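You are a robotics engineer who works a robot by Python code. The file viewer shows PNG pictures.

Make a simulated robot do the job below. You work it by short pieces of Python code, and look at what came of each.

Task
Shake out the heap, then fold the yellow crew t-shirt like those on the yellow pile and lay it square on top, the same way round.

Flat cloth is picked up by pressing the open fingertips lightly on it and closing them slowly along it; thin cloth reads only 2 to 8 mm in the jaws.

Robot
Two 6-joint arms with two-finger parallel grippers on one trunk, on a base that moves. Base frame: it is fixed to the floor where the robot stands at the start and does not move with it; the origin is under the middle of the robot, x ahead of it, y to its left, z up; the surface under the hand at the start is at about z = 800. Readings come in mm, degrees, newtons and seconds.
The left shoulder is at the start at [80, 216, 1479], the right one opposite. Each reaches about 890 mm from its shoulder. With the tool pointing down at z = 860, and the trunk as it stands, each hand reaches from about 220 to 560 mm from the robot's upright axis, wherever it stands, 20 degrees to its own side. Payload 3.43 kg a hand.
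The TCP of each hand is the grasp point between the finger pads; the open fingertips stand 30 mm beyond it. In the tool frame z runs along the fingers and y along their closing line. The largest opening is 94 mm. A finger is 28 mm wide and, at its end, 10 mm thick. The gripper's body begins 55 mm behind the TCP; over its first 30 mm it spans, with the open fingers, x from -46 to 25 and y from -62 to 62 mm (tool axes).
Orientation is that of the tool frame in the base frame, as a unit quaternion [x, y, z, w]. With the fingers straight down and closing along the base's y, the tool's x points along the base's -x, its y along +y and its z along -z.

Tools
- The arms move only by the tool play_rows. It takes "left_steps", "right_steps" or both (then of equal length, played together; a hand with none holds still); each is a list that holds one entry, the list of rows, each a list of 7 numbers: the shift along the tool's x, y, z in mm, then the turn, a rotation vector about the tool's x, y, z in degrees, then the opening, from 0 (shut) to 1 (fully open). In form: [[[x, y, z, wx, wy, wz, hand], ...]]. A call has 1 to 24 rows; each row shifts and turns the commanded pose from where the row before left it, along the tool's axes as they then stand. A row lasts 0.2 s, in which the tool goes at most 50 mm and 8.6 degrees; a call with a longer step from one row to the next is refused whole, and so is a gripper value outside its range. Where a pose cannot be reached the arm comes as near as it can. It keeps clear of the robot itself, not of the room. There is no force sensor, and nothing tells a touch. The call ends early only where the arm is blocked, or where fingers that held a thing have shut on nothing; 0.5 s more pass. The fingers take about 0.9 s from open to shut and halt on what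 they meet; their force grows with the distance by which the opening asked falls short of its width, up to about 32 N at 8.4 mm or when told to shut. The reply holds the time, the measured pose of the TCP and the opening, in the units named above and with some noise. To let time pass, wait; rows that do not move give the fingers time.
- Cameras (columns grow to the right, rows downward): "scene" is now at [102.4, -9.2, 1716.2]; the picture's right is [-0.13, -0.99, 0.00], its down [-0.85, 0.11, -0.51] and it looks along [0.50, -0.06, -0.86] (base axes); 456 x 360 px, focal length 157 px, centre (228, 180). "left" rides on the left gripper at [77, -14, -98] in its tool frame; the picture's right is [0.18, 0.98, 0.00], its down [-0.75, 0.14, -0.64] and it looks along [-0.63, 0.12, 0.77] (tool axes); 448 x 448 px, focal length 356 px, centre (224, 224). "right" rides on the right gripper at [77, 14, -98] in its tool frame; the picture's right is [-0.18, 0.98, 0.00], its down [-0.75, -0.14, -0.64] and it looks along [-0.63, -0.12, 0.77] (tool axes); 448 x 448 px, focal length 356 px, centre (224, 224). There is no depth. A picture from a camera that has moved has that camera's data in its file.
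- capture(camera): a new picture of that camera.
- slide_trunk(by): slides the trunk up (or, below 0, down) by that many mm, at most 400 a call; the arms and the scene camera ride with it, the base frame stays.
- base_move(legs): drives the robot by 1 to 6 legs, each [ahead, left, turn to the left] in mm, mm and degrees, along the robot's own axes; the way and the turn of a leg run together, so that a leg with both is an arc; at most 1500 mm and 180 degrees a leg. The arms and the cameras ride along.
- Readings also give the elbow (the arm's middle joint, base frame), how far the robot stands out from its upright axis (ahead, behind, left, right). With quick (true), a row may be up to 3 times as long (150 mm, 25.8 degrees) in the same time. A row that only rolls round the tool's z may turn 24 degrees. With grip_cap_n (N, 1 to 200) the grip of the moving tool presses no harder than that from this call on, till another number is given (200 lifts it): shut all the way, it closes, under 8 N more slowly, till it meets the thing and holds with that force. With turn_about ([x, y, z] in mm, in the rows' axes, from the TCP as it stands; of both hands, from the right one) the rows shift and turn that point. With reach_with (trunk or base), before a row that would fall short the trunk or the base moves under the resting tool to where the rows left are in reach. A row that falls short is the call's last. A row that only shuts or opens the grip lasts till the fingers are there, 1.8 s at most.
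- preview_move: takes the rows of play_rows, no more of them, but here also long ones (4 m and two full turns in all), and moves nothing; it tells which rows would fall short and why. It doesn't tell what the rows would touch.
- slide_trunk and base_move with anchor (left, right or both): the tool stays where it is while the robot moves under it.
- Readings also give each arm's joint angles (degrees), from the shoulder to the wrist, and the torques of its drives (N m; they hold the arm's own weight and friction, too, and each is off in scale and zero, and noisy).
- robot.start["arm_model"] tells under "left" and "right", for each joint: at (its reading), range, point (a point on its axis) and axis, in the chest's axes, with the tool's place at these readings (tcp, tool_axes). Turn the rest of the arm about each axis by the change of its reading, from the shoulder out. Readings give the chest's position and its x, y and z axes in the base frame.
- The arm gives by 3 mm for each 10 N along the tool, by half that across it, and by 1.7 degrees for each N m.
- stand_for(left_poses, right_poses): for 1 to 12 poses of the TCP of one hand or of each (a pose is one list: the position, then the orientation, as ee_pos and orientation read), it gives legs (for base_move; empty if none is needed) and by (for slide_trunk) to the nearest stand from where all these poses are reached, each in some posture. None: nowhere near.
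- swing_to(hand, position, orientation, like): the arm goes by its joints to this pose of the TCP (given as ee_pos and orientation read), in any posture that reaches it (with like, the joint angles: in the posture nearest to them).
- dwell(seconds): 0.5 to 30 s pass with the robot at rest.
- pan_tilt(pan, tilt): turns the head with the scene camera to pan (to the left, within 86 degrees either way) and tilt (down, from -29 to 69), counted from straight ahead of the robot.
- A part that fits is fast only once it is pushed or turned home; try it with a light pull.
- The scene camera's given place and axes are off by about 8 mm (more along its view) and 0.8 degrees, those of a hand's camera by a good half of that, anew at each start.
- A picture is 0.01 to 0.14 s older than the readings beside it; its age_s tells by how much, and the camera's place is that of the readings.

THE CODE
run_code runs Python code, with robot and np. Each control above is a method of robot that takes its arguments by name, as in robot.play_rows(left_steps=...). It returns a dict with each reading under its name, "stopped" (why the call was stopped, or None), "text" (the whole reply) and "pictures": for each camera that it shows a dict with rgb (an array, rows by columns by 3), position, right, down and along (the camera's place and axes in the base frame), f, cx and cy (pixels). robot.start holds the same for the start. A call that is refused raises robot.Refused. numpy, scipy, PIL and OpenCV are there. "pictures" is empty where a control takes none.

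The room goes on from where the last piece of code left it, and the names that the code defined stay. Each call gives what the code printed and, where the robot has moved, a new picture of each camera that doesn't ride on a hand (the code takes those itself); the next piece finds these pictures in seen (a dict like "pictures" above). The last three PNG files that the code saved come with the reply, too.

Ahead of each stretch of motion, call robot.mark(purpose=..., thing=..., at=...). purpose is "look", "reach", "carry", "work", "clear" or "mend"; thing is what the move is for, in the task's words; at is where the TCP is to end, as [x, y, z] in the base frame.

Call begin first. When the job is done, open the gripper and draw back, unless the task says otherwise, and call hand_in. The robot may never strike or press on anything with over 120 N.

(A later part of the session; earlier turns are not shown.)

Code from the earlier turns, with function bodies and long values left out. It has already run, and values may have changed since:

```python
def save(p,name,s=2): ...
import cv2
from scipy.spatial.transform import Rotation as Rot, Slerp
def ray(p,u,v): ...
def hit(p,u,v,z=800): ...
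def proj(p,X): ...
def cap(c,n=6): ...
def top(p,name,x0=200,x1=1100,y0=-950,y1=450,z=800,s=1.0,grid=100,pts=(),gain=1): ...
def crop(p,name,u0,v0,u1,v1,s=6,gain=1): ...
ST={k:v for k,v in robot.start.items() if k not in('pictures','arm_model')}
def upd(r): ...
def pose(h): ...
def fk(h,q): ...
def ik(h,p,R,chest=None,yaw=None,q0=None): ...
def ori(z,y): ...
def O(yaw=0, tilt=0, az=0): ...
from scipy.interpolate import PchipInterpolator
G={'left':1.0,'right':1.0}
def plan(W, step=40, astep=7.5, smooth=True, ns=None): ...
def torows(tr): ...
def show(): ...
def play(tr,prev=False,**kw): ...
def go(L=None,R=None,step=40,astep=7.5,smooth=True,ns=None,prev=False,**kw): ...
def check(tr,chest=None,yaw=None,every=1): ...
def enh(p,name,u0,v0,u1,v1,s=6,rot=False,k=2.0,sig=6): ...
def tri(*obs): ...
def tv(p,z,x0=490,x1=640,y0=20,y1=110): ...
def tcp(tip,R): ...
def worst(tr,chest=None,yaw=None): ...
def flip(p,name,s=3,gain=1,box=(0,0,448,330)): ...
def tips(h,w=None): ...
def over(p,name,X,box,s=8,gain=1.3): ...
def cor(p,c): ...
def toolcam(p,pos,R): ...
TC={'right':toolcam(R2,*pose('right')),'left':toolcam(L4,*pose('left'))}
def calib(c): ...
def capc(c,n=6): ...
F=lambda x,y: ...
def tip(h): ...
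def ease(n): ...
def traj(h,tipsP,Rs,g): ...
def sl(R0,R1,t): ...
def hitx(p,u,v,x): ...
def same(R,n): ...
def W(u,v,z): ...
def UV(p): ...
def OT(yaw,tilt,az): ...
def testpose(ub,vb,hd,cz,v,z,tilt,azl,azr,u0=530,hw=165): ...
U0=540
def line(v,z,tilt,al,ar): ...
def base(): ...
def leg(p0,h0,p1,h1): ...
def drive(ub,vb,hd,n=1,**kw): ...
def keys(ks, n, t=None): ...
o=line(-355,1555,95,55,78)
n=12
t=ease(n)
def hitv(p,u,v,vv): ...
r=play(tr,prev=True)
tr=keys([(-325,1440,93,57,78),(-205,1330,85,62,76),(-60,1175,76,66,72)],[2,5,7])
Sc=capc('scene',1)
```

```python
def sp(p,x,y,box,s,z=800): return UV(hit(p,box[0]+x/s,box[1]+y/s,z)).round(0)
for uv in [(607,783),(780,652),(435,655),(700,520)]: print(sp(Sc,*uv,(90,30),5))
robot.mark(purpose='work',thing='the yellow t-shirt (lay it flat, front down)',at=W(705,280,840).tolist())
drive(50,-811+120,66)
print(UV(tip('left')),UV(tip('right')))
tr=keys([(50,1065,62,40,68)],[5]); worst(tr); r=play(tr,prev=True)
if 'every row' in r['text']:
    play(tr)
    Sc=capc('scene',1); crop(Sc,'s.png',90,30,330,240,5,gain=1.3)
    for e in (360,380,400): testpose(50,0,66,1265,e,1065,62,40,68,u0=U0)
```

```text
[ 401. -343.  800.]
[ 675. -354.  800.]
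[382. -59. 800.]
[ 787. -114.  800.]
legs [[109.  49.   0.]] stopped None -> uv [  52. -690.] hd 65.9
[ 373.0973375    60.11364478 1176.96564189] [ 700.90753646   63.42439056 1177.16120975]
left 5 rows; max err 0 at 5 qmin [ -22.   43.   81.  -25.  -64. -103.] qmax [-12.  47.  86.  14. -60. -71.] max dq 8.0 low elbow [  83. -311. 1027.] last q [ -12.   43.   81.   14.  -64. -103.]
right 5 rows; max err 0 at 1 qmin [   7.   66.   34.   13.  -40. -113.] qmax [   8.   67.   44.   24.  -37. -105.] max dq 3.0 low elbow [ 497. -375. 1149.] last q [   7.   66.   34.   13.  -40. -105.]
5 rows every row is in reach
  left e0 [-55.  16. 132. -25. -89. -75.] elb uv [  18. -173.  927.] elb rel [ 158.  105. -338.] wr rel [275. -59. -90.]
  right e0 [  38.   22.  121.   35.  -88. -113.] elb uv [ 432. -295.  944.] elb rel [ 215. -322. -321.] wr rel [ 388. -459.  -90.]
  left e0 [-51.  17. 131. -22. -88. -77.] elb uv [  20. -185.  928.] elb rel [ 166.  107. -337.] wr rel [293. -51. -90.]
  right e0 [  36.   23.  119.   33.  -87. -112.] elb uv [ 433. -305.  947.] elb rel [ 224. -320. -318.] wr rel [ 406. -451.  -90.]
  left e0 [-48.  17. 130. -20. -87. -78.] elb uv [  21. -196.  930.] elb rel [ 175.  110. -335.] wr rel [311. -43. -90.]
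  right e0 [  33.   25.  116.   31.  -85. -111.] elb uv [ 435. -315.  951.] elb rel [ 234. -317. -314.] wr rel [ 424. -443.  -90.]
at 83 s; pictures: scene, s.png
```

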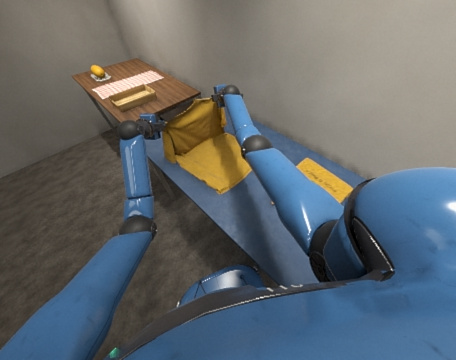

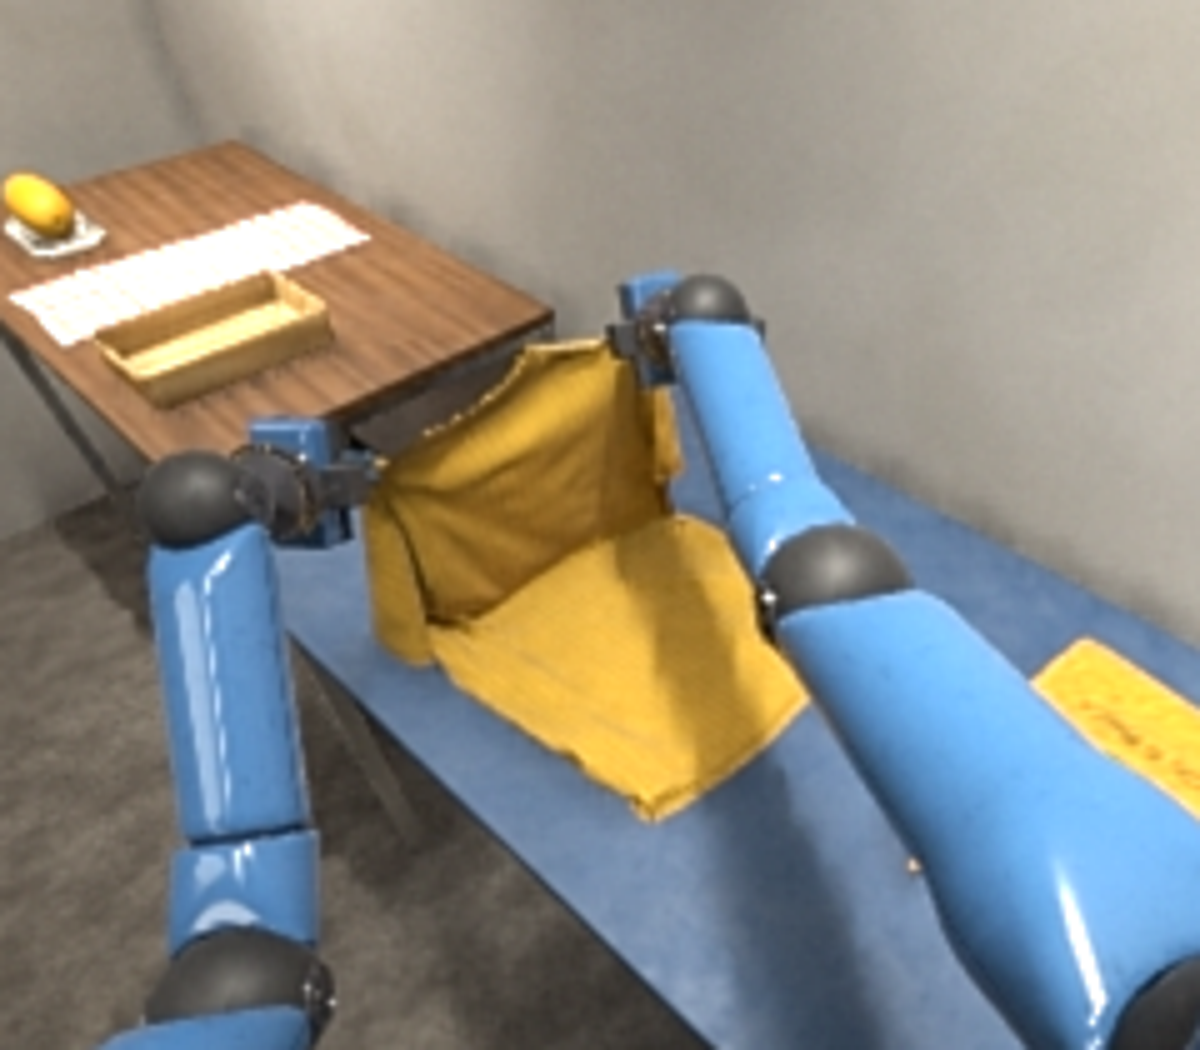

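```python
for uv in [(653,820),(808,700),(435,660),(700,520)]: print(sp(Sc,*uv,(90,30),5))
drive(50,-340,66,anchor='both'); show(); print(UV(tip('left')),UV(tip('right')))
Sc=capc('scene',1); crop(Sc,'s.png',90,50,350,270,5,gain=1.3)
def topT(p,name,u0=230,u1=1050,v0=-480,v1=460,z=802,s=1.3,grid=50,pts=(),gain=1.2,k=0):
    q=dict(p)
    for kk in('position','right','down','along'): q[kk]=UV(p[kk])
    if k:
        a=p['rgb'].astype(np.float32); b=cv2.GaussianBlur(a,(0,0),3); q['rgb']=0.8*b+k*(a-b)
    return top(q,name,u0,u1,v0,v1,z,s,grid,pts,gain)
topT(Sc,'t.png');
```

```text
[ 403. -290.  800.]
[ 640. -303.  800.]
[375.  56. 800.]
[785.  10. 800.]
legs [[319. 145.   0.]] stopped None -> uv [  48. -347.] hd 66.1
left [ 350.    63.2 1078.7] z [ 0.62  0.63 -0.47] y [0.33 0.34 0.88] w 2.7 q [-49.0, 17.0, 0.0, 129.9, -20.4, -87.2, -77.2] elb [32.0, -141.0, 929.0]
right [ 689.4   85.7 1077.6] z [ 0.25  0.85 -0.47] y [-0.13 -0.45 -0.88] w 2.4 q [34.0, 24.3, 0.0, 116.9, 31.7, -85.3, -112.0] elb [455.0, -225.0, 950.0]
t 93.4 base [78.2, -341.0, 71.1] chest [79.5, -340.2, 1264.8] out [640.0, 410.0, 380.0, 550.0]
[ 374.41819009   49.50700498 1064.57561071] [ 704.01058494   49.92779153 1063.54416966]
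at 94 s; pictures: scene, s.png, t.png
```

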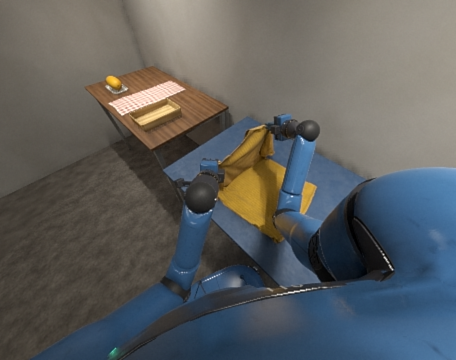

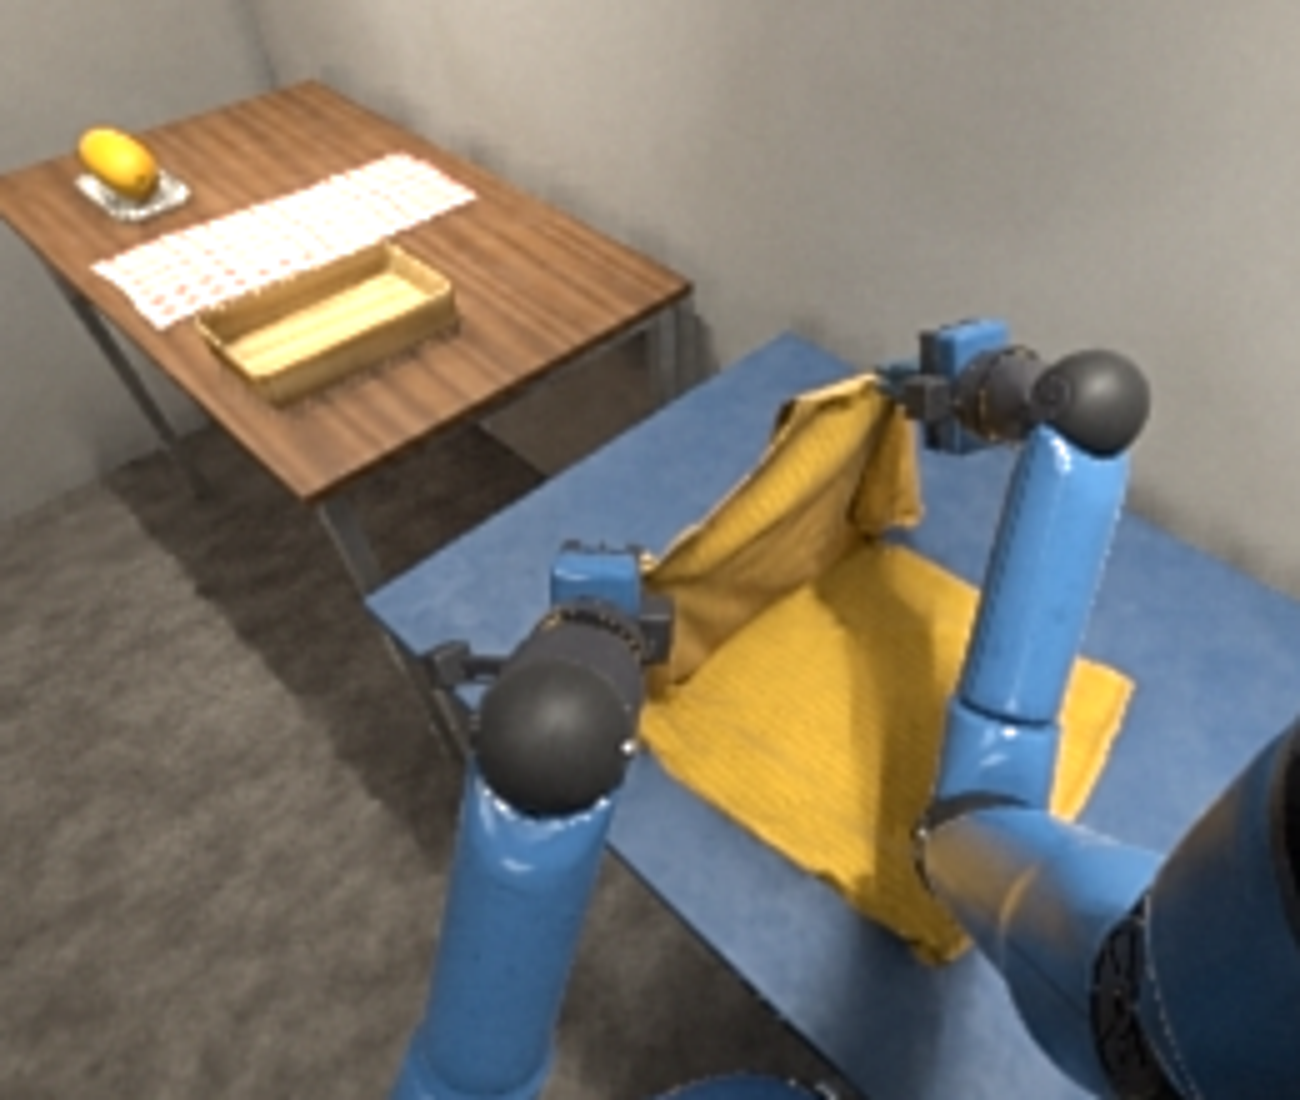

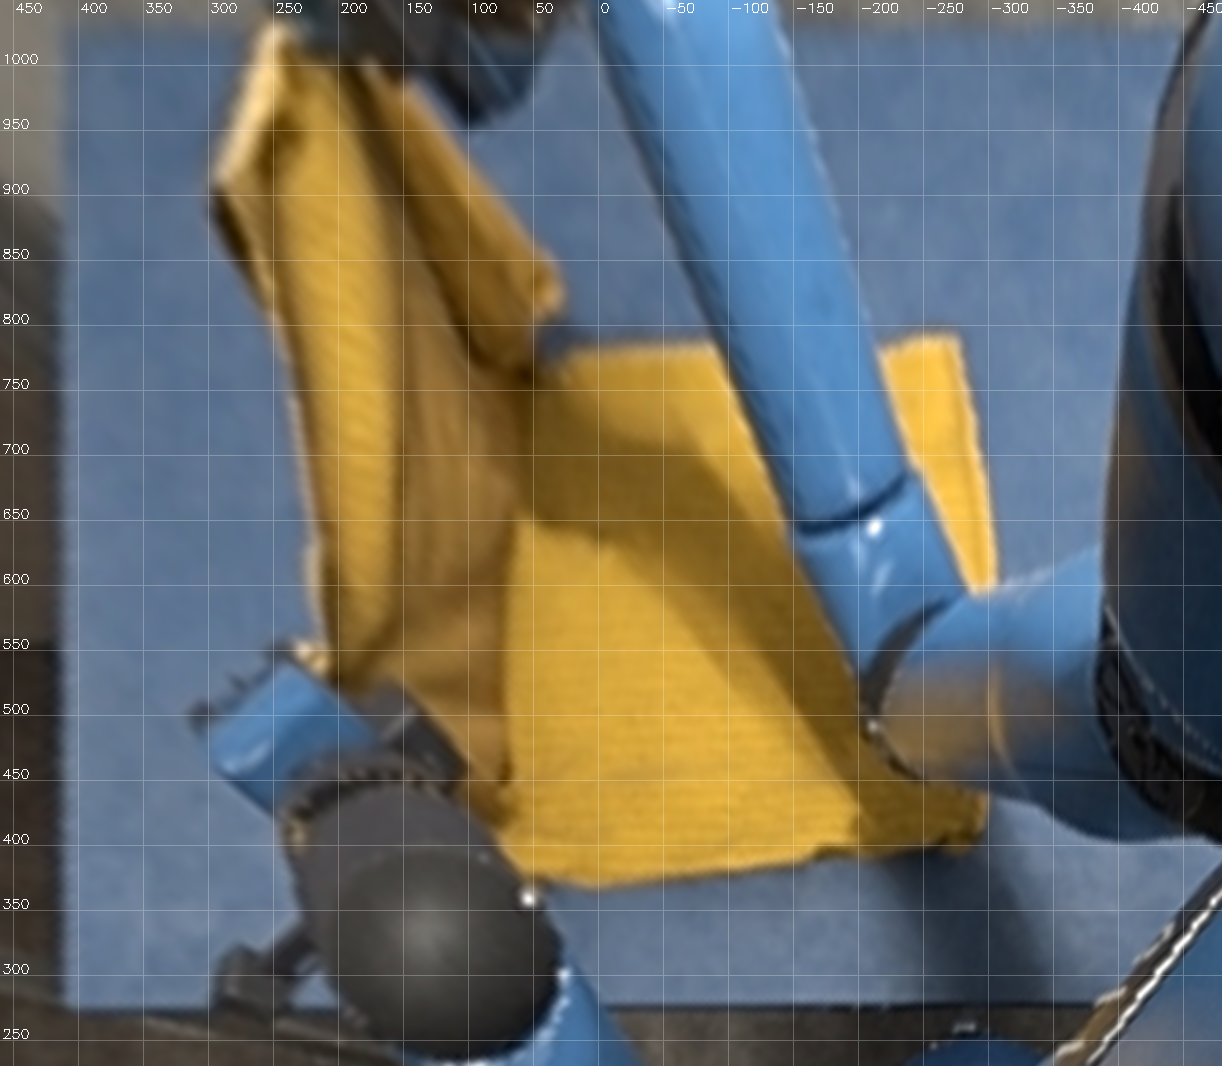

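```python
robot.mark(purpose='work',thing='the yellow t-shirt (lay it flat, front down)',at=W(700,320,842).tolist())
drive(50,-347+60,66)
tr=keys([(225,955,52,55,68),(338,850,43,70,68),(336,824,42,72,68)],[5,6,2]); worst(tr); r=play(tr,prev=True)
if 'every row' in r['text']:
    play(tr); show()
    Sc=capc('scene',2); crop(Sc,'s.png',130,90,340,250,6,gain=1.3); topT(Sc,'t.png');
```

```text
legs [[55. 22. -0.]] stopped None -> uv [  53. -289.] hd 65.9
left 13 rows; max err 0 at 10 qmin [-49.  17.  70. -26. -87. -77.] qmax [-30.  31. 130. -20. -67. -50.] max dq 6.0 low elbow [ 24. -75. 928.] last q [-31.  31.  70. -26. -67. -50.]
right 13 rows; max err 0 at 6 qmin [  13.   24.   38.   13.  -85. -112.] qmax [  34.   49.  117.   32.  -46. -109.] max dq 9.0 low elbow [ 451. -164.  950.] last q [  13.   49.   38.   14.  -46. -111.]
13 rows every row is in reach
left [339.7 346.7 847.4] z [ 0.16  0.65 -0.74] y [0.17 0.72 0.67] w 2.7 q [-30.6, 31.0, 0.0, 70.3, -25.7, -67.3, -50.6] elb [64.0, 6.0, 973.0]
right [667.1 375.7 847.1] z [ 0.2   0.64 -0.74] y [-0.22 -0.71 -0.67] w 2.4 q [12.6, 48.6, 0.0, 38.5, 13.6, -46.6, -110.4] elb [461.0, -24.0, 1053.0]
t 99.0 base [78.4, -283.9, 70.9] chest [75.2, -280.5, 1264.8] out [840.0, 400.0, 370.0, 450.0]
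at 99 s; pictures: scene, s.png, t.png
```

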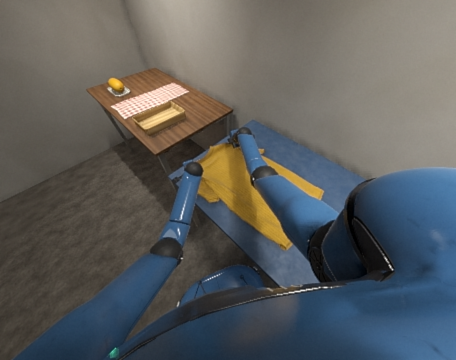

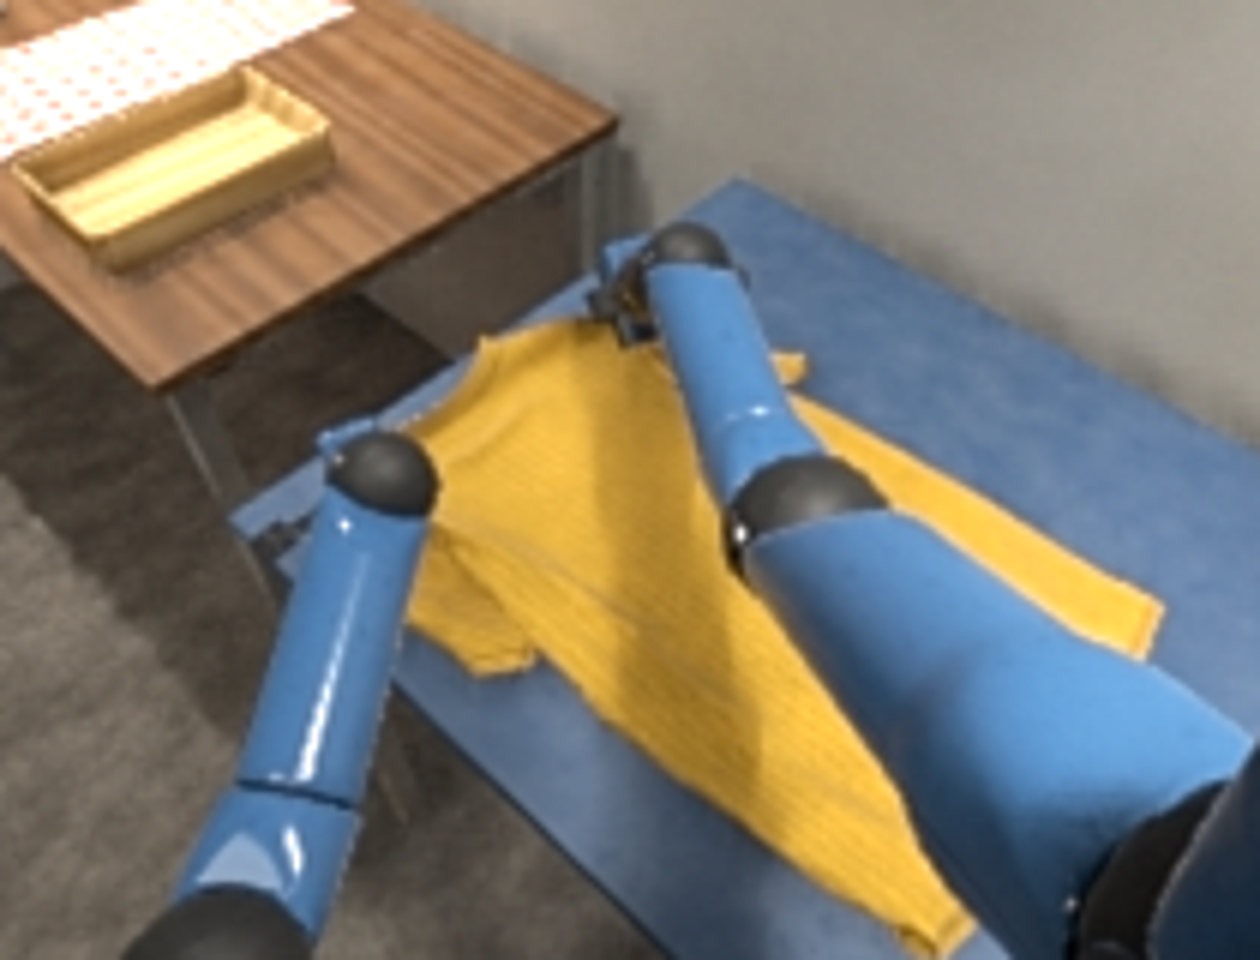

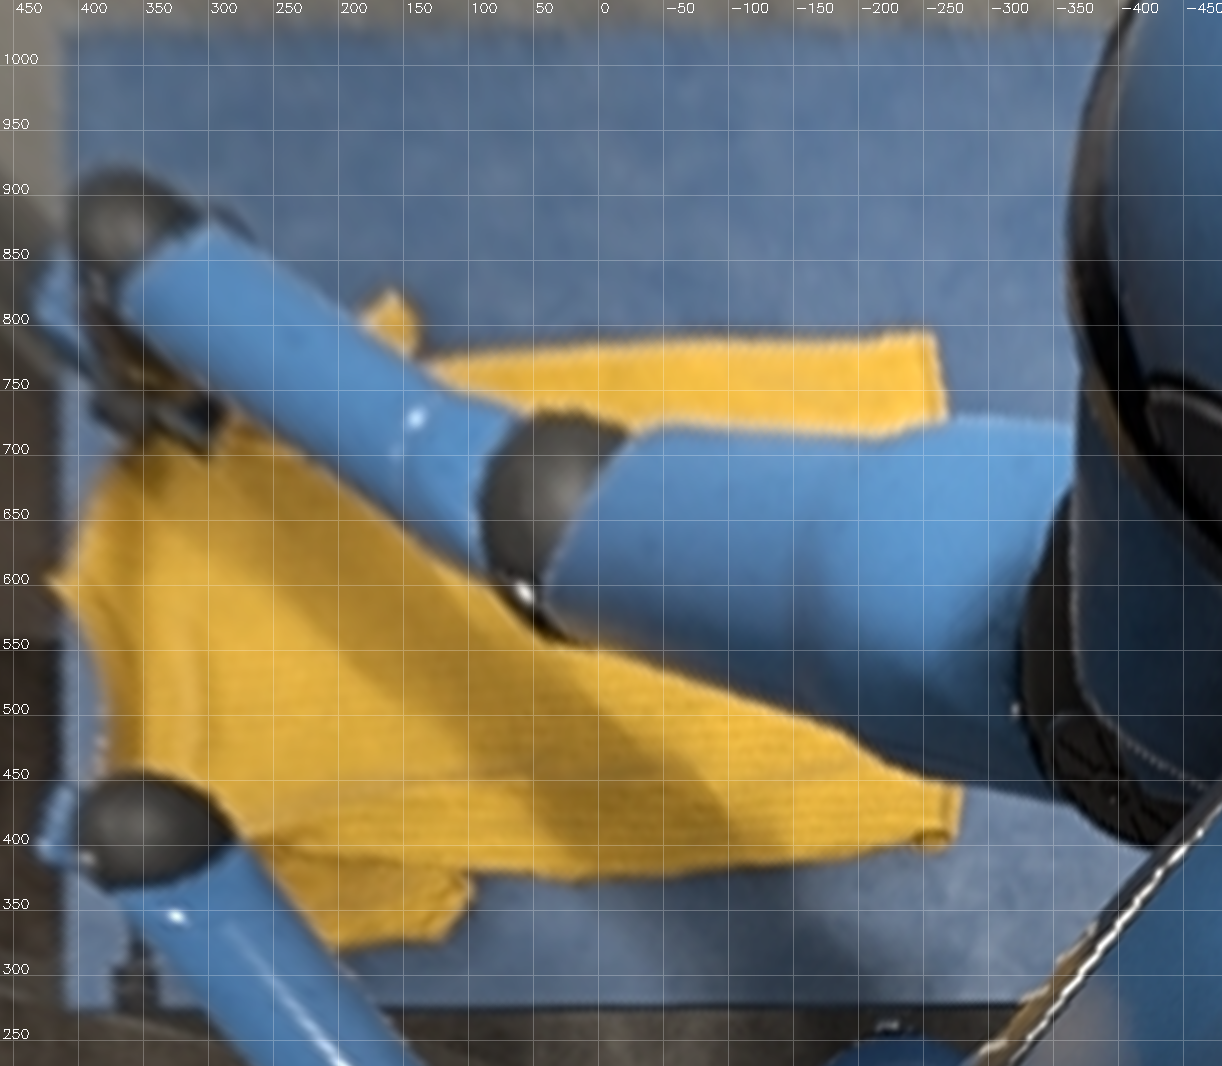

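```python
def REL(x,y,z):
    c=np.array(ST['chest position']); return Rot.from_euler('z',base()[1],degrees=True).apply([x,y,0])+[c[0],c[1],z]
def OR(yaw,tilt,az): h=base()[1]; return O(yaw+h,tilt,az+h)
pl,Rl=pose('left'); pr,Rr=pose('right')
nl,nr=REL(450,400,990),REL(450,-400,990)
robot.mark(purpose='clear',thing='the yellow t-shirt',at=nr.tolist())
go(L=[(None,None,.25)],R=[(None,None,.25)])
tr=plan({'left':[(pl-Rl.apply([0,0,35])+[0,0,15],Rl,.4),(pl-Rl.apply([0,0,70])+[0,0,70],Rl,.5),(nl,OR(-90,35,10),.6)],
         'right':[(pr-Rr.apply([0,0,35])+[0,0,15],Rr,.4),(pr-Rr.apply([0,0,70])+[0,0,70],Rr,.5),(nr,OR(90,35,-10),.6)]},step=[25,35,42]); worst(tr); r=play(tr,prev=True)
if 'every row' in r['text']:
    play(tr)
    robot.mark(purpose='reach',thing='near side of the yellow t-shirt',at=W(480,-350,1040).tolist())
    upd(robot.slide_trunk(by=55)); drive(30,50,0,n=2); upd(robot.pan_tilt(pan=0,tilt=58)); show()
    Sd=capc('scene',10); crop(Sd,'s.png',120,110,350,260,6,gain=1.2); topT(Sd,'t.png',k=2);
```

```text
left 17 rows; max err 0 at 9 qmin [ -34.    8.   70.  -26. -113. -113.] qmax [ 33.  31. 139.  14. -67. -51.] max dq 13.0 low elbow [-104.  -47.  911.] last q [  33.   10.  137.   14. -113. -113.]
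right 17 rows; max err 0 at 1 qmin [  13.   10.   38.    9. -113. -113.] qmax [  33.   49.  137.   14.  -46. -104.] max dq 12.0 low elbow [ 381. -216.  914.] last q [  33.   10.  137.   14. -113. -113.]
Traceback (most recent call last):
  File "code35", line 10, in <module>
    'right':[(pr-Rr.apply([0,0,35])+[0,0,15],Rr,.4),(pr-Rr.apply([0,0,70])+[0,0,70],Rr,.5),(nr,OR(90,35,-10),.6)]},step=[25,35,42]); worst(tr); r=play(tr,prev=True)
                                                                                                                                                  ~~~~^^^^^^^^^^^^^^
  File "code4", line 33, in play
    assert mx<=(150 if kw.get('quick') else 50),mx
           ^^^^^^^^^^^^^^^^^^^^^^^^^^^^^^^^^^^^
AssertionError: 69.1338985905582
at 101 s; pictures: scene
```

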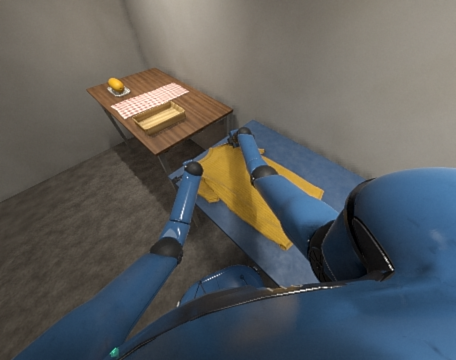

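```python
def plan(Wp,step=42,astep=7.5,smooth=True,ns=None):
    K={}
    for h,w in Wp.items():
        p,R=pose(h); g=G[h]; k=[(p,R,g)]
        for a in w:
            p=p if a[0] is None else np.array(a[0],float); R=R if a[1] is None else a[1]; g=g if a[2] is None else a[2]; k.append((p,R,g))
        K[h]=k
    m=len(next(iter(K.values())))-1
    steps=np.broadcast_to(step,(m,)).astype(float)
    fixed=ns is not None
    if ns is None:
        ns=[max(.5,max(max(np.linalg.norm(k[i+1][0]-k[i][0])/steps[i],np.degrees((k[i][1].inv()*k[i+1][1]).magnitude())/astep) for k in K.values())) for i in range(m)]
    T=np.r_[0,np.cumsum(ns)]
    def ev(t):
        out={}
        for h,k in K.items():
            Pk=np.array([a[0] for a in k])
            Pp=PchipInterpolator(T,Pk)(t) if (smooth and m>1) else np.array([np.interp(t,T,Pk[:,j]) for j in range(3)]).T
            out[h]=(Pp,Slerp(T,Rot.concatenate([a[1] for a in k]))(np.clip(t,0,T[-1])),np.interp(t,T,[a[2] for a in k]))
        return out
    if fixed: return ev(np.arange(T[-1]+1))
    t=np.linspace(0,T[-1],600); o=ev(t); st=steps[np.clip(np.searchsorted(T,t[1:])-1,0,m-1)]
    c=np.max([np.maximum(np.linalg.norm(np.diff(v[0],axis=0),axis=1)/st,np.degrees((v[1][:-1].inv()*v[1][1:]).magnitude())/astep) for v in o.values()],0)
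    c=np.r_[0,np.cumsum(np.maximum(c,0.3*T[-1]/600))]; n=max(1,int(np.ceil(c[-1])))
    return ev(np.interp(np.linspace(0,c[-1],n+1),c,t))
def run(tr,**kw):
    worst(tr); ok=True
    rows={h:torows(t) for h,t in tr.items()}; n=len(next(iter(rows.values())))
    r=robot.preview_move(**{h+'_steps':[v[:24]] for h,v in rows.items()})
    if 'every row' not in r['text']: print('NOT RUN',r['text']); raise SystemExit('not in reach')
    return play(tr,**kw)
pl,Rl=pose('left'); pr,Rr=pose('right')
nl,nr=REL(470,400,985),REL(470,-400,985)
tr=plan({'left':[(pl-Rl.apply([0,0,35])+[0,0,15],Rl,.4),(pl-Rl.apply([0,0,70])+[0,0,70],Rl,.5),(nl,OR(-90,38,10),.6)],
         'right':[(pr-Rr.apply([0,0,35])+[0,0,15],Rr,.4),(pr-Rr.apply([0,0,70])+[0,0,70],Rr,.5),(nr,OR(90,38,-10),.6)]},step=[25,35,46])
robot.mark(purpose='clear',thing='the yellow t-shirt',at=nr.tolist())
run(tr)
robot.mark(purpose='reach',thing='near side of the yellow t-shirt',at=W(500,-350,1040).tolist())
upd(robot.slide_trunk(by=55)); drive(30,50,0,n=2); upd(robot.pan_tilt(pan=0,tilt=58)); show()
Sd=capc('scene',10); crop(Sd,'s.png',120,110,350,260,6,gain=1.2); topT(Sd,'t.png',k=2);
```

```text
left 15 rows; max err 0 at 7 qmin [ -34.    8.   70.  -26. -107. -113.] qmax [ 31.  31. 136.  14. -67. -51.] max dq 8.0 low elbow [-96. -48. 911.] last q [  31.    9.  135.   14. -107. -113.]
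right 15 rows; max err 0 at 12 qmin [  13.    9.   38.    9. -107. -113.] qmax [  31.   49.  135.   14.  -46. -104.] max dq 13.0 low elbow [ 377. -216.  913.] last q [  31.    9.  135.   14. -107. -113.]
legs [[123. 121. -33.]
 [ 38. 168. -33.]] stopped None -> uv [25. 54.] hd -0.1
left [ 454.7  493.8 1042.6] z [ 0.59  0.17 -0.79] y [0.8  0.03 0.6 ] w 55.9 q [31.2, 9.2, 0.0, 135.1, 13.0, -107.8, -113.0] elb [160.1, 333.0, 968.0]
right [ 526.  -302.6 1039.9] z [ 0.62 -0.05 -0.79] y [-0.79 -0.1  -0.61] w 57.5 q [31.5, 9.0, 0.0, 134.5, 13.9, -106.9, -113.0] elb [204.0, -194.0, 968.0]
t 110.8 base [20.5, 56.3, 5.0] chest [22.4, 55.1, 1320.1] out [520.0, 390.0, 490.0, 490.0]
at 111 s; pictures: scene, s.png, t.png
```

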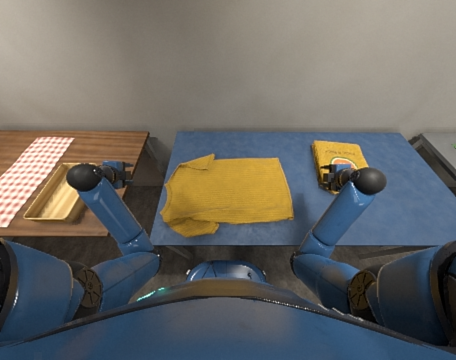

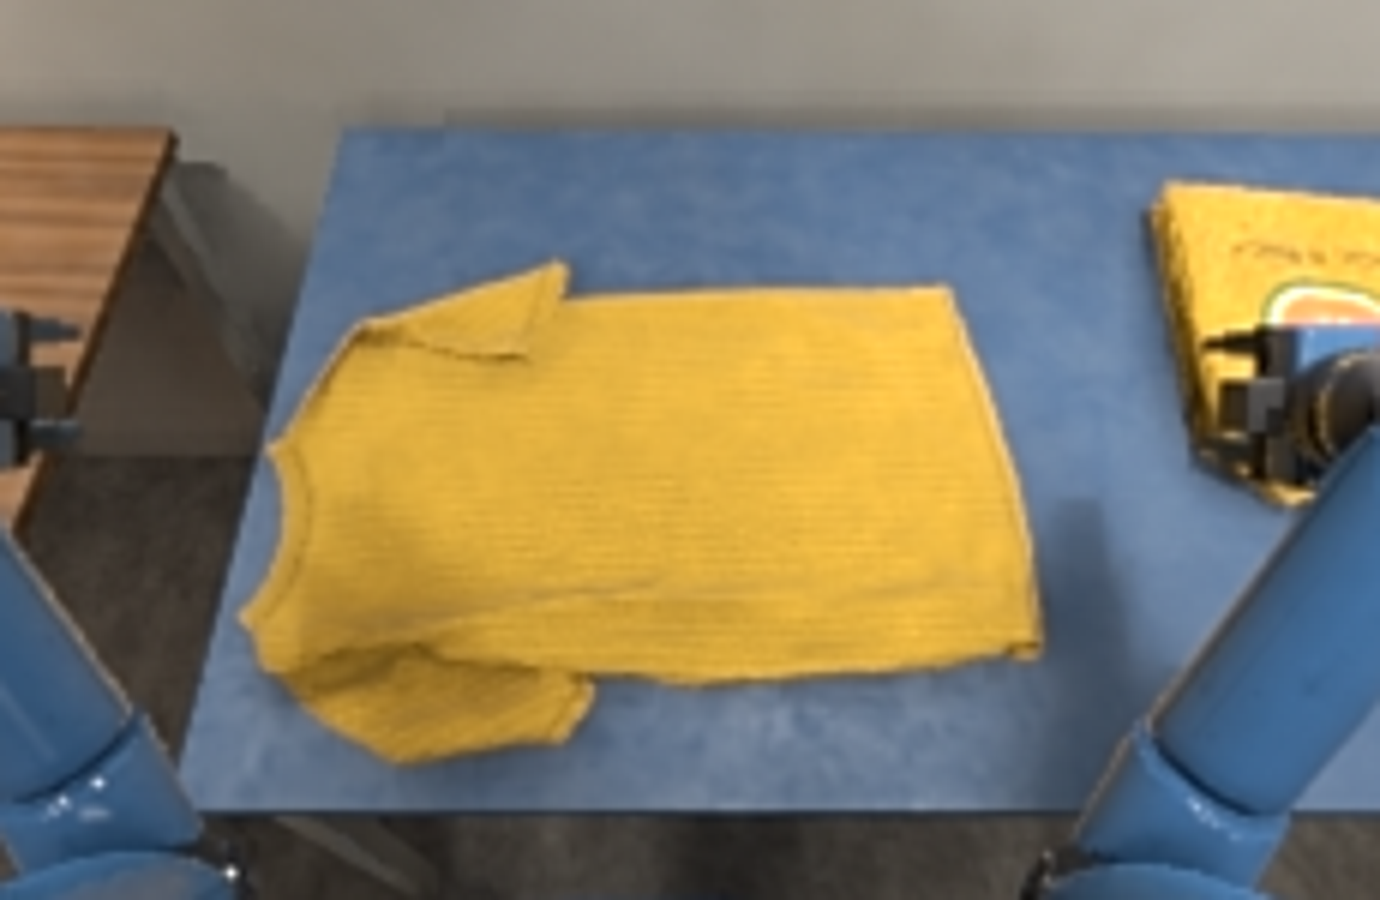

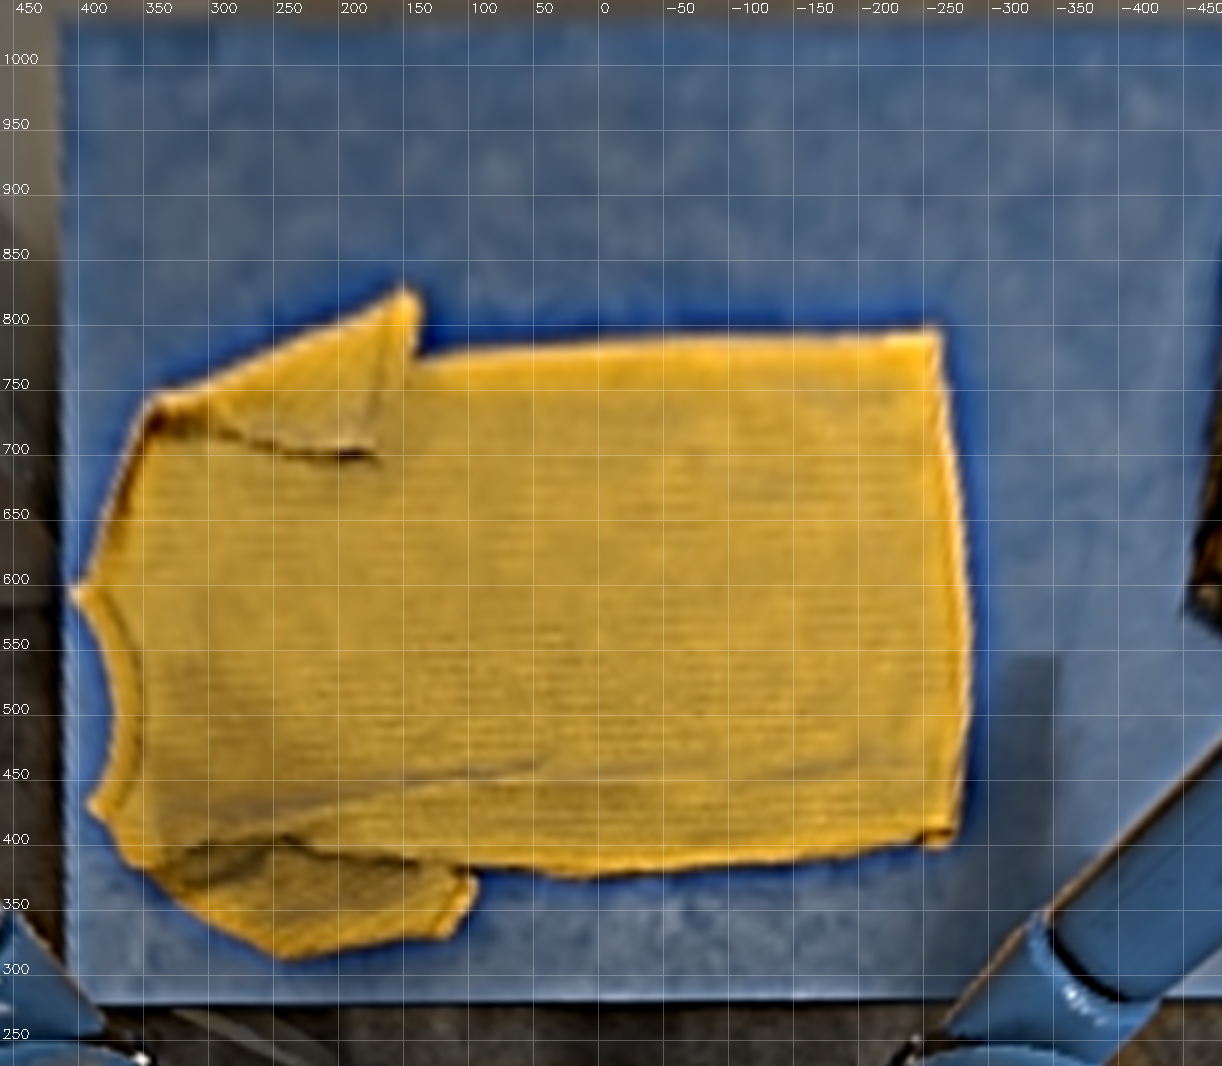

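```python
robot.mark(purpose='reach',thing='near sleeve and hem corner of the yellow t-shirt',at=W(360,-315,940).tolist())
drive(-120,20,0)
tr=plan({'left':[(W(300,300,945),OT(-90,18,0),.55)],'right':[(W(365,-315,935),OT(90,18,0),.55)]}); run(tr); show()
La=capc('left',10); Ra=capc('right',10)
topT(La,'l.png',230,520,30,420,z=805,s=3,grid=50,gain=1.1,k=1.8); topT(Ra,'r.png',300,540,-380,-60,z=805,s=3.5,grid=50,gain=1.1,k=1.8);
```

```text
legs [[-145.  -34.    0.]] stopped None -> uv [-117.   17.] hd 0.0
left 4 rows; max err 0 at 3 qmin [  13.   -1.  133.    5. -114. -113.] qmax [  31.   10.  136.   13. -108. -101.] max dq 5.0 low elbow [-39. 236. 957.] last q [  13.   -1.  133.    5. -114. -101.]
right 4 rows; max err 0 at 4 qmin [  18.    8.  119.    6. -110. -113.] qmax [  32.    9.  134.   14. -107. -106.] max dq 5.0 low elbow [  55. -231.  967.] last q [  18.    9.  119.    6. -110. -106.]
left off by [ 3.5  0.7 -2.4] time: 113.3
left_ee_pos: [276.2, 325.7, 942.6]
left_orientation: [0.668, 0.728, 0.116, 0.103]
left_gripper_width: 53.0
left_joint angles: [13.3, -2.0, 0.0, 133.1, 4.2, -113.5, -101.0]
left_joint torques: [1.4, 6.8, -0.41, 6.93, 0.02, 0.17, 0.04]
left_elbow: [-37.0, 237.0, 957.0]
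right_ee_pos: [395.0
right off by [ 3.9  1.1 -1.6] time: 113.3
left_ee_pos: [276.2, 325.7, 942.6]
left_orientation: [0.668, 0.728, 0.116, 0.103]
left_gripper_width: 53.0
left_joint angles: [13.3, -2.0, 0.0, 133.1, 4.2, -113.5, -101.0]
left_joint torques: [1.4, 6.8, -0.41, 6.93, 0.02, 0.17, 0.04]
left_elbow: [-37.0, 237.0, 957.0]
right_ee_pos: [395.0
left [276.2 325.7 942.6] z [ 0.3   0.03 -0.95] y [0.95 0.08 0.31] w 53.0 q [13.3, -2.0, 0.0, 133.1, 4.2, -113.5, -101.0] elb [-37.0, 237.0, 957.0]
right [ 395.  -280.9  933.4] z [ 0.3   0.02 -0.95] y [-0.95 -0.09 -0.3 ] w 51.3 q [18.4, 8.4, 0.0, 118.7, 5.6, -109.9, -105.8] elb [65.0, -221.0, 967.0]
t 113.3 base [-117.2, 6.5, 5.0] chest [-121.0, 7.5, 1320.1] out [530.0, 400.0, 390.0, 440.0]
at 113 s; pictures: scene, l.png, r.png
```

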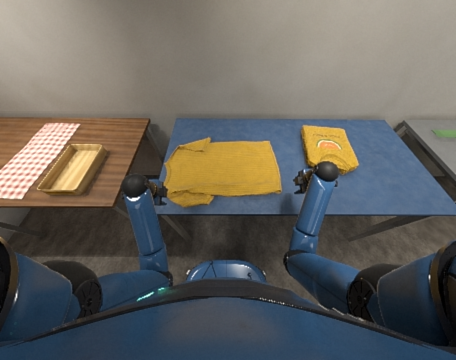

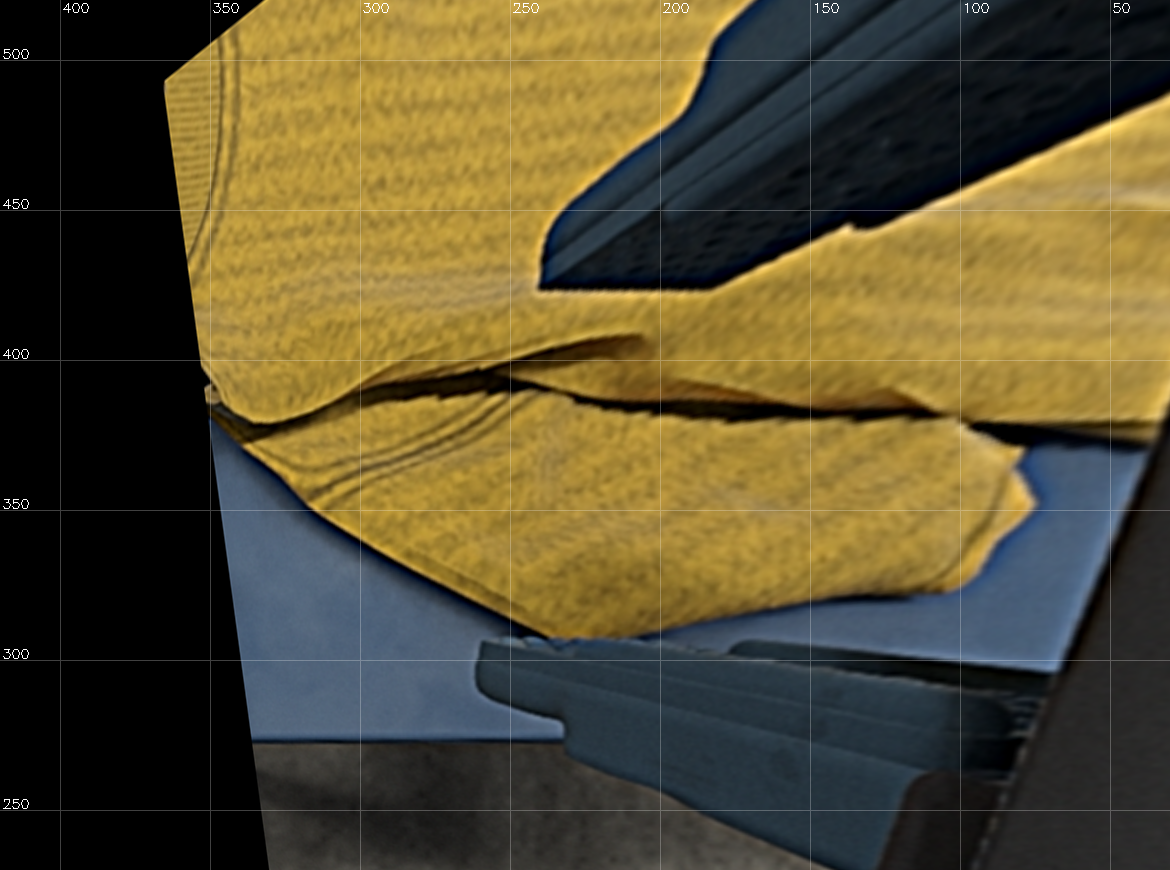

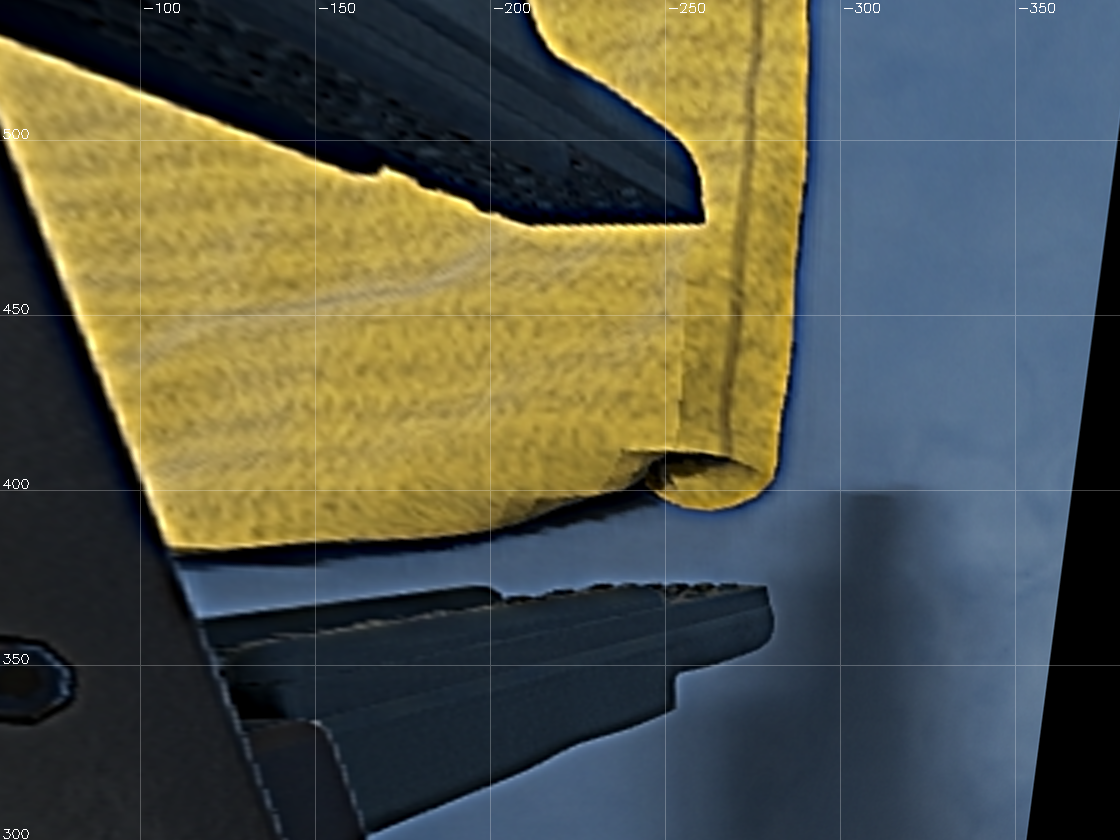

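```python
def cap(c,n=6):
    rs=[robot.capture(camera=c) for i in range(n)]; ps=[r['pictures'][c] for r in rs]
    upd(rs[-1])
    for h in('left','right'):
        if h+'_ee_pos' in rs[-1]: ST[h+'_ee_pos']=np.mean([r[h+'_ee_pos'] for r in rs[-3:]],0).tolist()
    p=dict(ps[-1]); p['rgb']=np.mean([q['rgb'].astype(float) for q in ps],0)
    for k in ['position','right','down','along']: p[k]=np.mean([q[k] for q in ps],0)
    return p
Se=capc('scene',4); show()
def T(u,v,z,R): return tcp(W(u,v,z),R)
Rl=OT(-90,0,0); Rr=OT(90,25,75)
tr=plan({'left':[(T(380,0,900,OT(-90,10,0)),OT(-90,10,0),.5),(T(396,-125,850,Rl),Rl,.45),(T(396,-130,808,Rl),Rl,.45)],
         'right':[(None,None,None),(T(385,-345,890,Rr),Rr,.5),(None,None,None)]},step=[45,40,22])
worst(tr); play(tr,prev=True);
```

```text
left [276.2 325.7 942.6] z [ 0.3   0.03 -0.95] y [0.95 0.08 0.31] w 53.0 q [13.3, -2.0, 0.0, 133.1, 4.2, -113.5, -101.0] elb [-37.0, 237.0, 957.0]
right [ 395.  -280.9  933.4] z [ 0.3   0.02 -0.95] y [-0.95 -0.09 -0.3 ] w 51.3 q [18.4, 8.4, 0.0, 118.7, 5.6, -109.9, -105.8] elb [65.0, -221.0, 967.0]
t 113.3 base [-117.2, 6.5, 5.0] chest [-121.0, 7.5, 1320.1] out [530.0, 400.0, 390.0, 440.0]
left 13 rows; max err 4 at 4 qmin [ -40.   -2.   58.   -6. -115. -101.] qmax [ 13.  37. 133.   4. -95. -50.] max dq 11.0 low elbow [-37. 237. 957.] last q [-40.  37.  58.  -0. -95. -50.]
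right 13 rows; max err 25 at 12 qmin [  18.    8.   93.    6. -115. -109.] qmax [  31.   20.  119.   28. -110. -106.] max dq 8.0 low elbow [  64. -221.  967.] last q [  31.   20.   93.   28. -115. -109.]
13 rows left hand would fall short: row 4 (row 4: joint 5 at its end (1 is at the shoulder); short by 33.0 mm and 1.0 degrees; another posture of the arm reaches the last pose; with reach_with the robot looks for a place from which the rows are in reach)
right hand would fall short: row 10, 11 (row 10: joint 5 at its end (1 is at the shoulder); short by 17.0 mm and 7.0 degrees; the last pose is in reach with the trunk moved by 50.0 mm; with reach_with the robot looks for a place from which the rows are in reach)
at 113 s; pictures: scene
```

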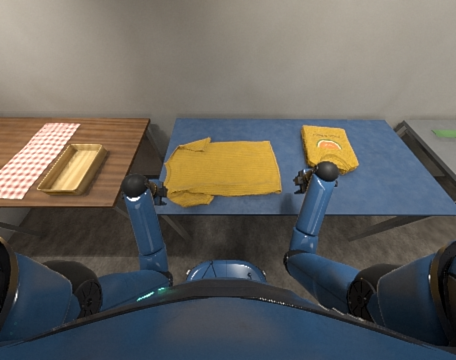

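```python
def cap(c,n=6):
    ps=[robot.capture(camera=c)['pictures'][c] for i in range(n)]
    p=dict(ps[-1]); p['rgb']=np.mean([q['rgb'].astype(float) for q in ps],0)
    for k in ['position','right','down','along']: p[k]=np.mean([q[k] for q in ps],0)
    return p
print(robot.capture(camera='left').keys())
for h in('left','right'):
    p=cap(h,6); print(h,p['position']-pose(h)[1].apply(TC[h]['position'])-pose(h)[0])
Rr=OT(90,30,45)
tr=plan({'left':[(T(370,60,885,OT(-90,16,0)),OT(-90,16,0),.5),(T(396,-120,845,Rl),Rl,.45),(T(396,-130,808,Rl),Rl,.45)],
         'right':[(T(385,-345,880,Rr),Rr,.5),(None,None,None),(None,None,None)]},step=[45,40,20])
robot.mark(purpose='reach',thing='folded-under near edge of the yellow t-shirt',at=T(396,-130,803,Rl).tolist())
run(tr); show(); print(UV(tip('left')),ST['left_joint torques'])
Lb=capc('left',4); crop(Lb,'l.png',0,0,448,330,2.5,gain=1.2)
```

```text
dict_keys(['stopped', 'text', 'taken', 'pictures'])
left [-1.52212642 -0.26187762  1.08723755]
right [-0.15666248  0.46052241 -0.16078739]
left 13 rows; max err 0 at 3 qmin [ -40.   -2.   58.   -7. -114. -101.] qmax [ 13.  37. 133.   4. -95. -50.] max dq 13.0 low elbow [-37. 237. 957.] last q [-40.  37.  58.  -0. -95. -50.]
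right 13 rows; max err 0 at 1 qmin [  18.    8.  105.    6. -110. -112.] qmax [  34.   12.  119.   31. -107. -106.] max dq 5.0 low elbow [  64. -221.  967.] last q [  34.   12.  105.   31. -108. -112.]
left [407.  -94.8 840.6] z [-0. -0. -1.] y [ 1.    0.09 -0.  ] w 42.0 q [-39.7, 37.1, 0.0, 58.1, 0.2, -95.2, -50.2] elb [144.0, 88.0, 1054.0]
right [ 403.7 -321.4  905.9] z [ 0.32  0.38 -0.86] y [-0.93 -0.01 -0.36] w 48.5 q [34.1, 12.0, 0.0, 104.8, 31.2, -107.7, -112.1] elb [75.0, -254.0, 973.0]
t 116.9 base [-117.2, 6.5, 5.0] chest [-120.4, 7.9, 1320.1] out [570.0, 400.0, 350.0, 510.0]
[ 397.14088224 -130.03691896  810.60029996] [0.54, 18.57, -0.35, 7.66, -0.07, -0.09, -0.1]
at 117 s; pictures: scene, l.png
```

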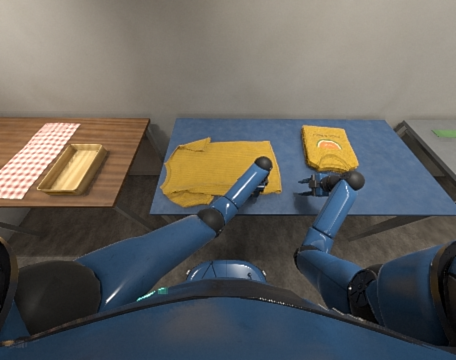

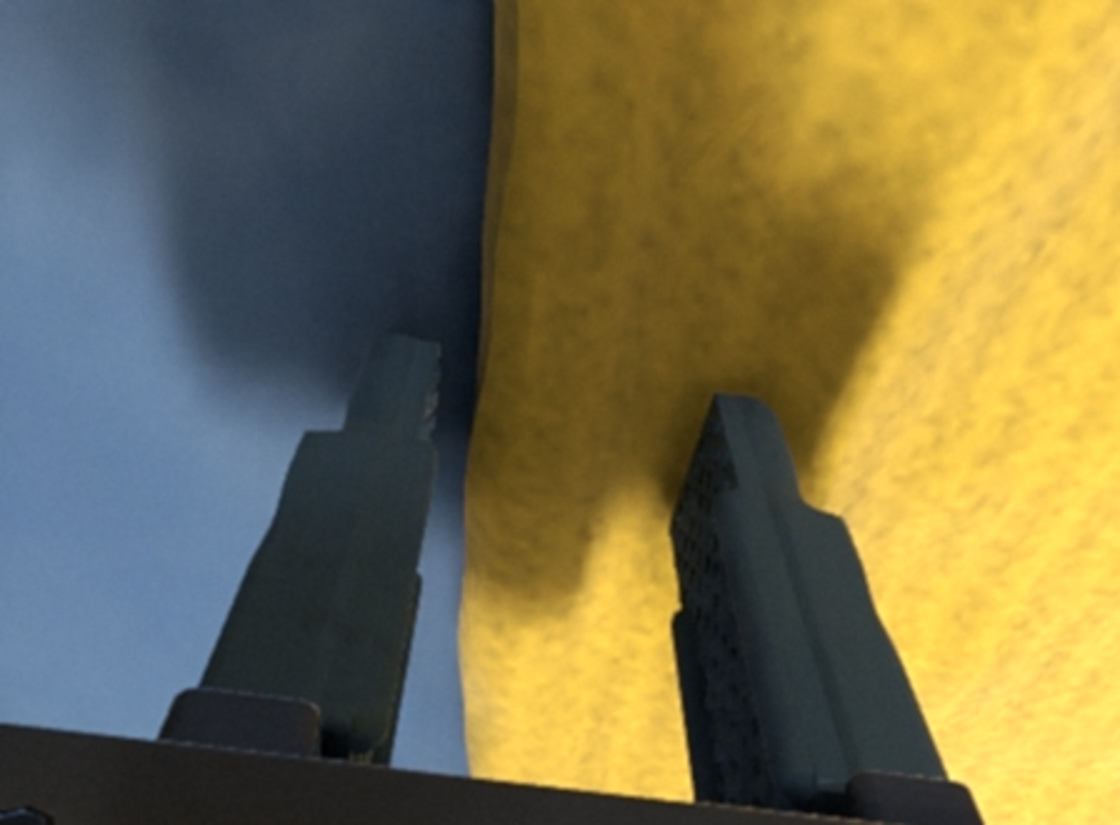

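```python
def dz(**d):
    st={}
    for h,z in d.items(): st[h+'_steps']=[[[*map(float,pose(h)[1].inv().apply([0,0,z])),0,0,0,G[h]]]]
    r=upd(robot.play_rows(**st))
    for h in d: print(h,UV(tip(h)).round(1),ST[h+'_joint torques'],r['stopped'])
dz(left=-6); dz(left=-3)
Lb=capc('left',4); crop(Lb,'l.png',0,0,448,330,2.5,gain=1.2)
```

```text
left [ 396.4 -130.5  804.8] [0.12, 16.49, 0.34, 6.97, -0.01, -0.2, -0.06] None
left [ 396.8 -130.5  804. ] [-0.55, 15.01, 0.46, 4.92, -0.01, -0.03, 0.01] None
at 119 s; pictures: scene, l.png
```

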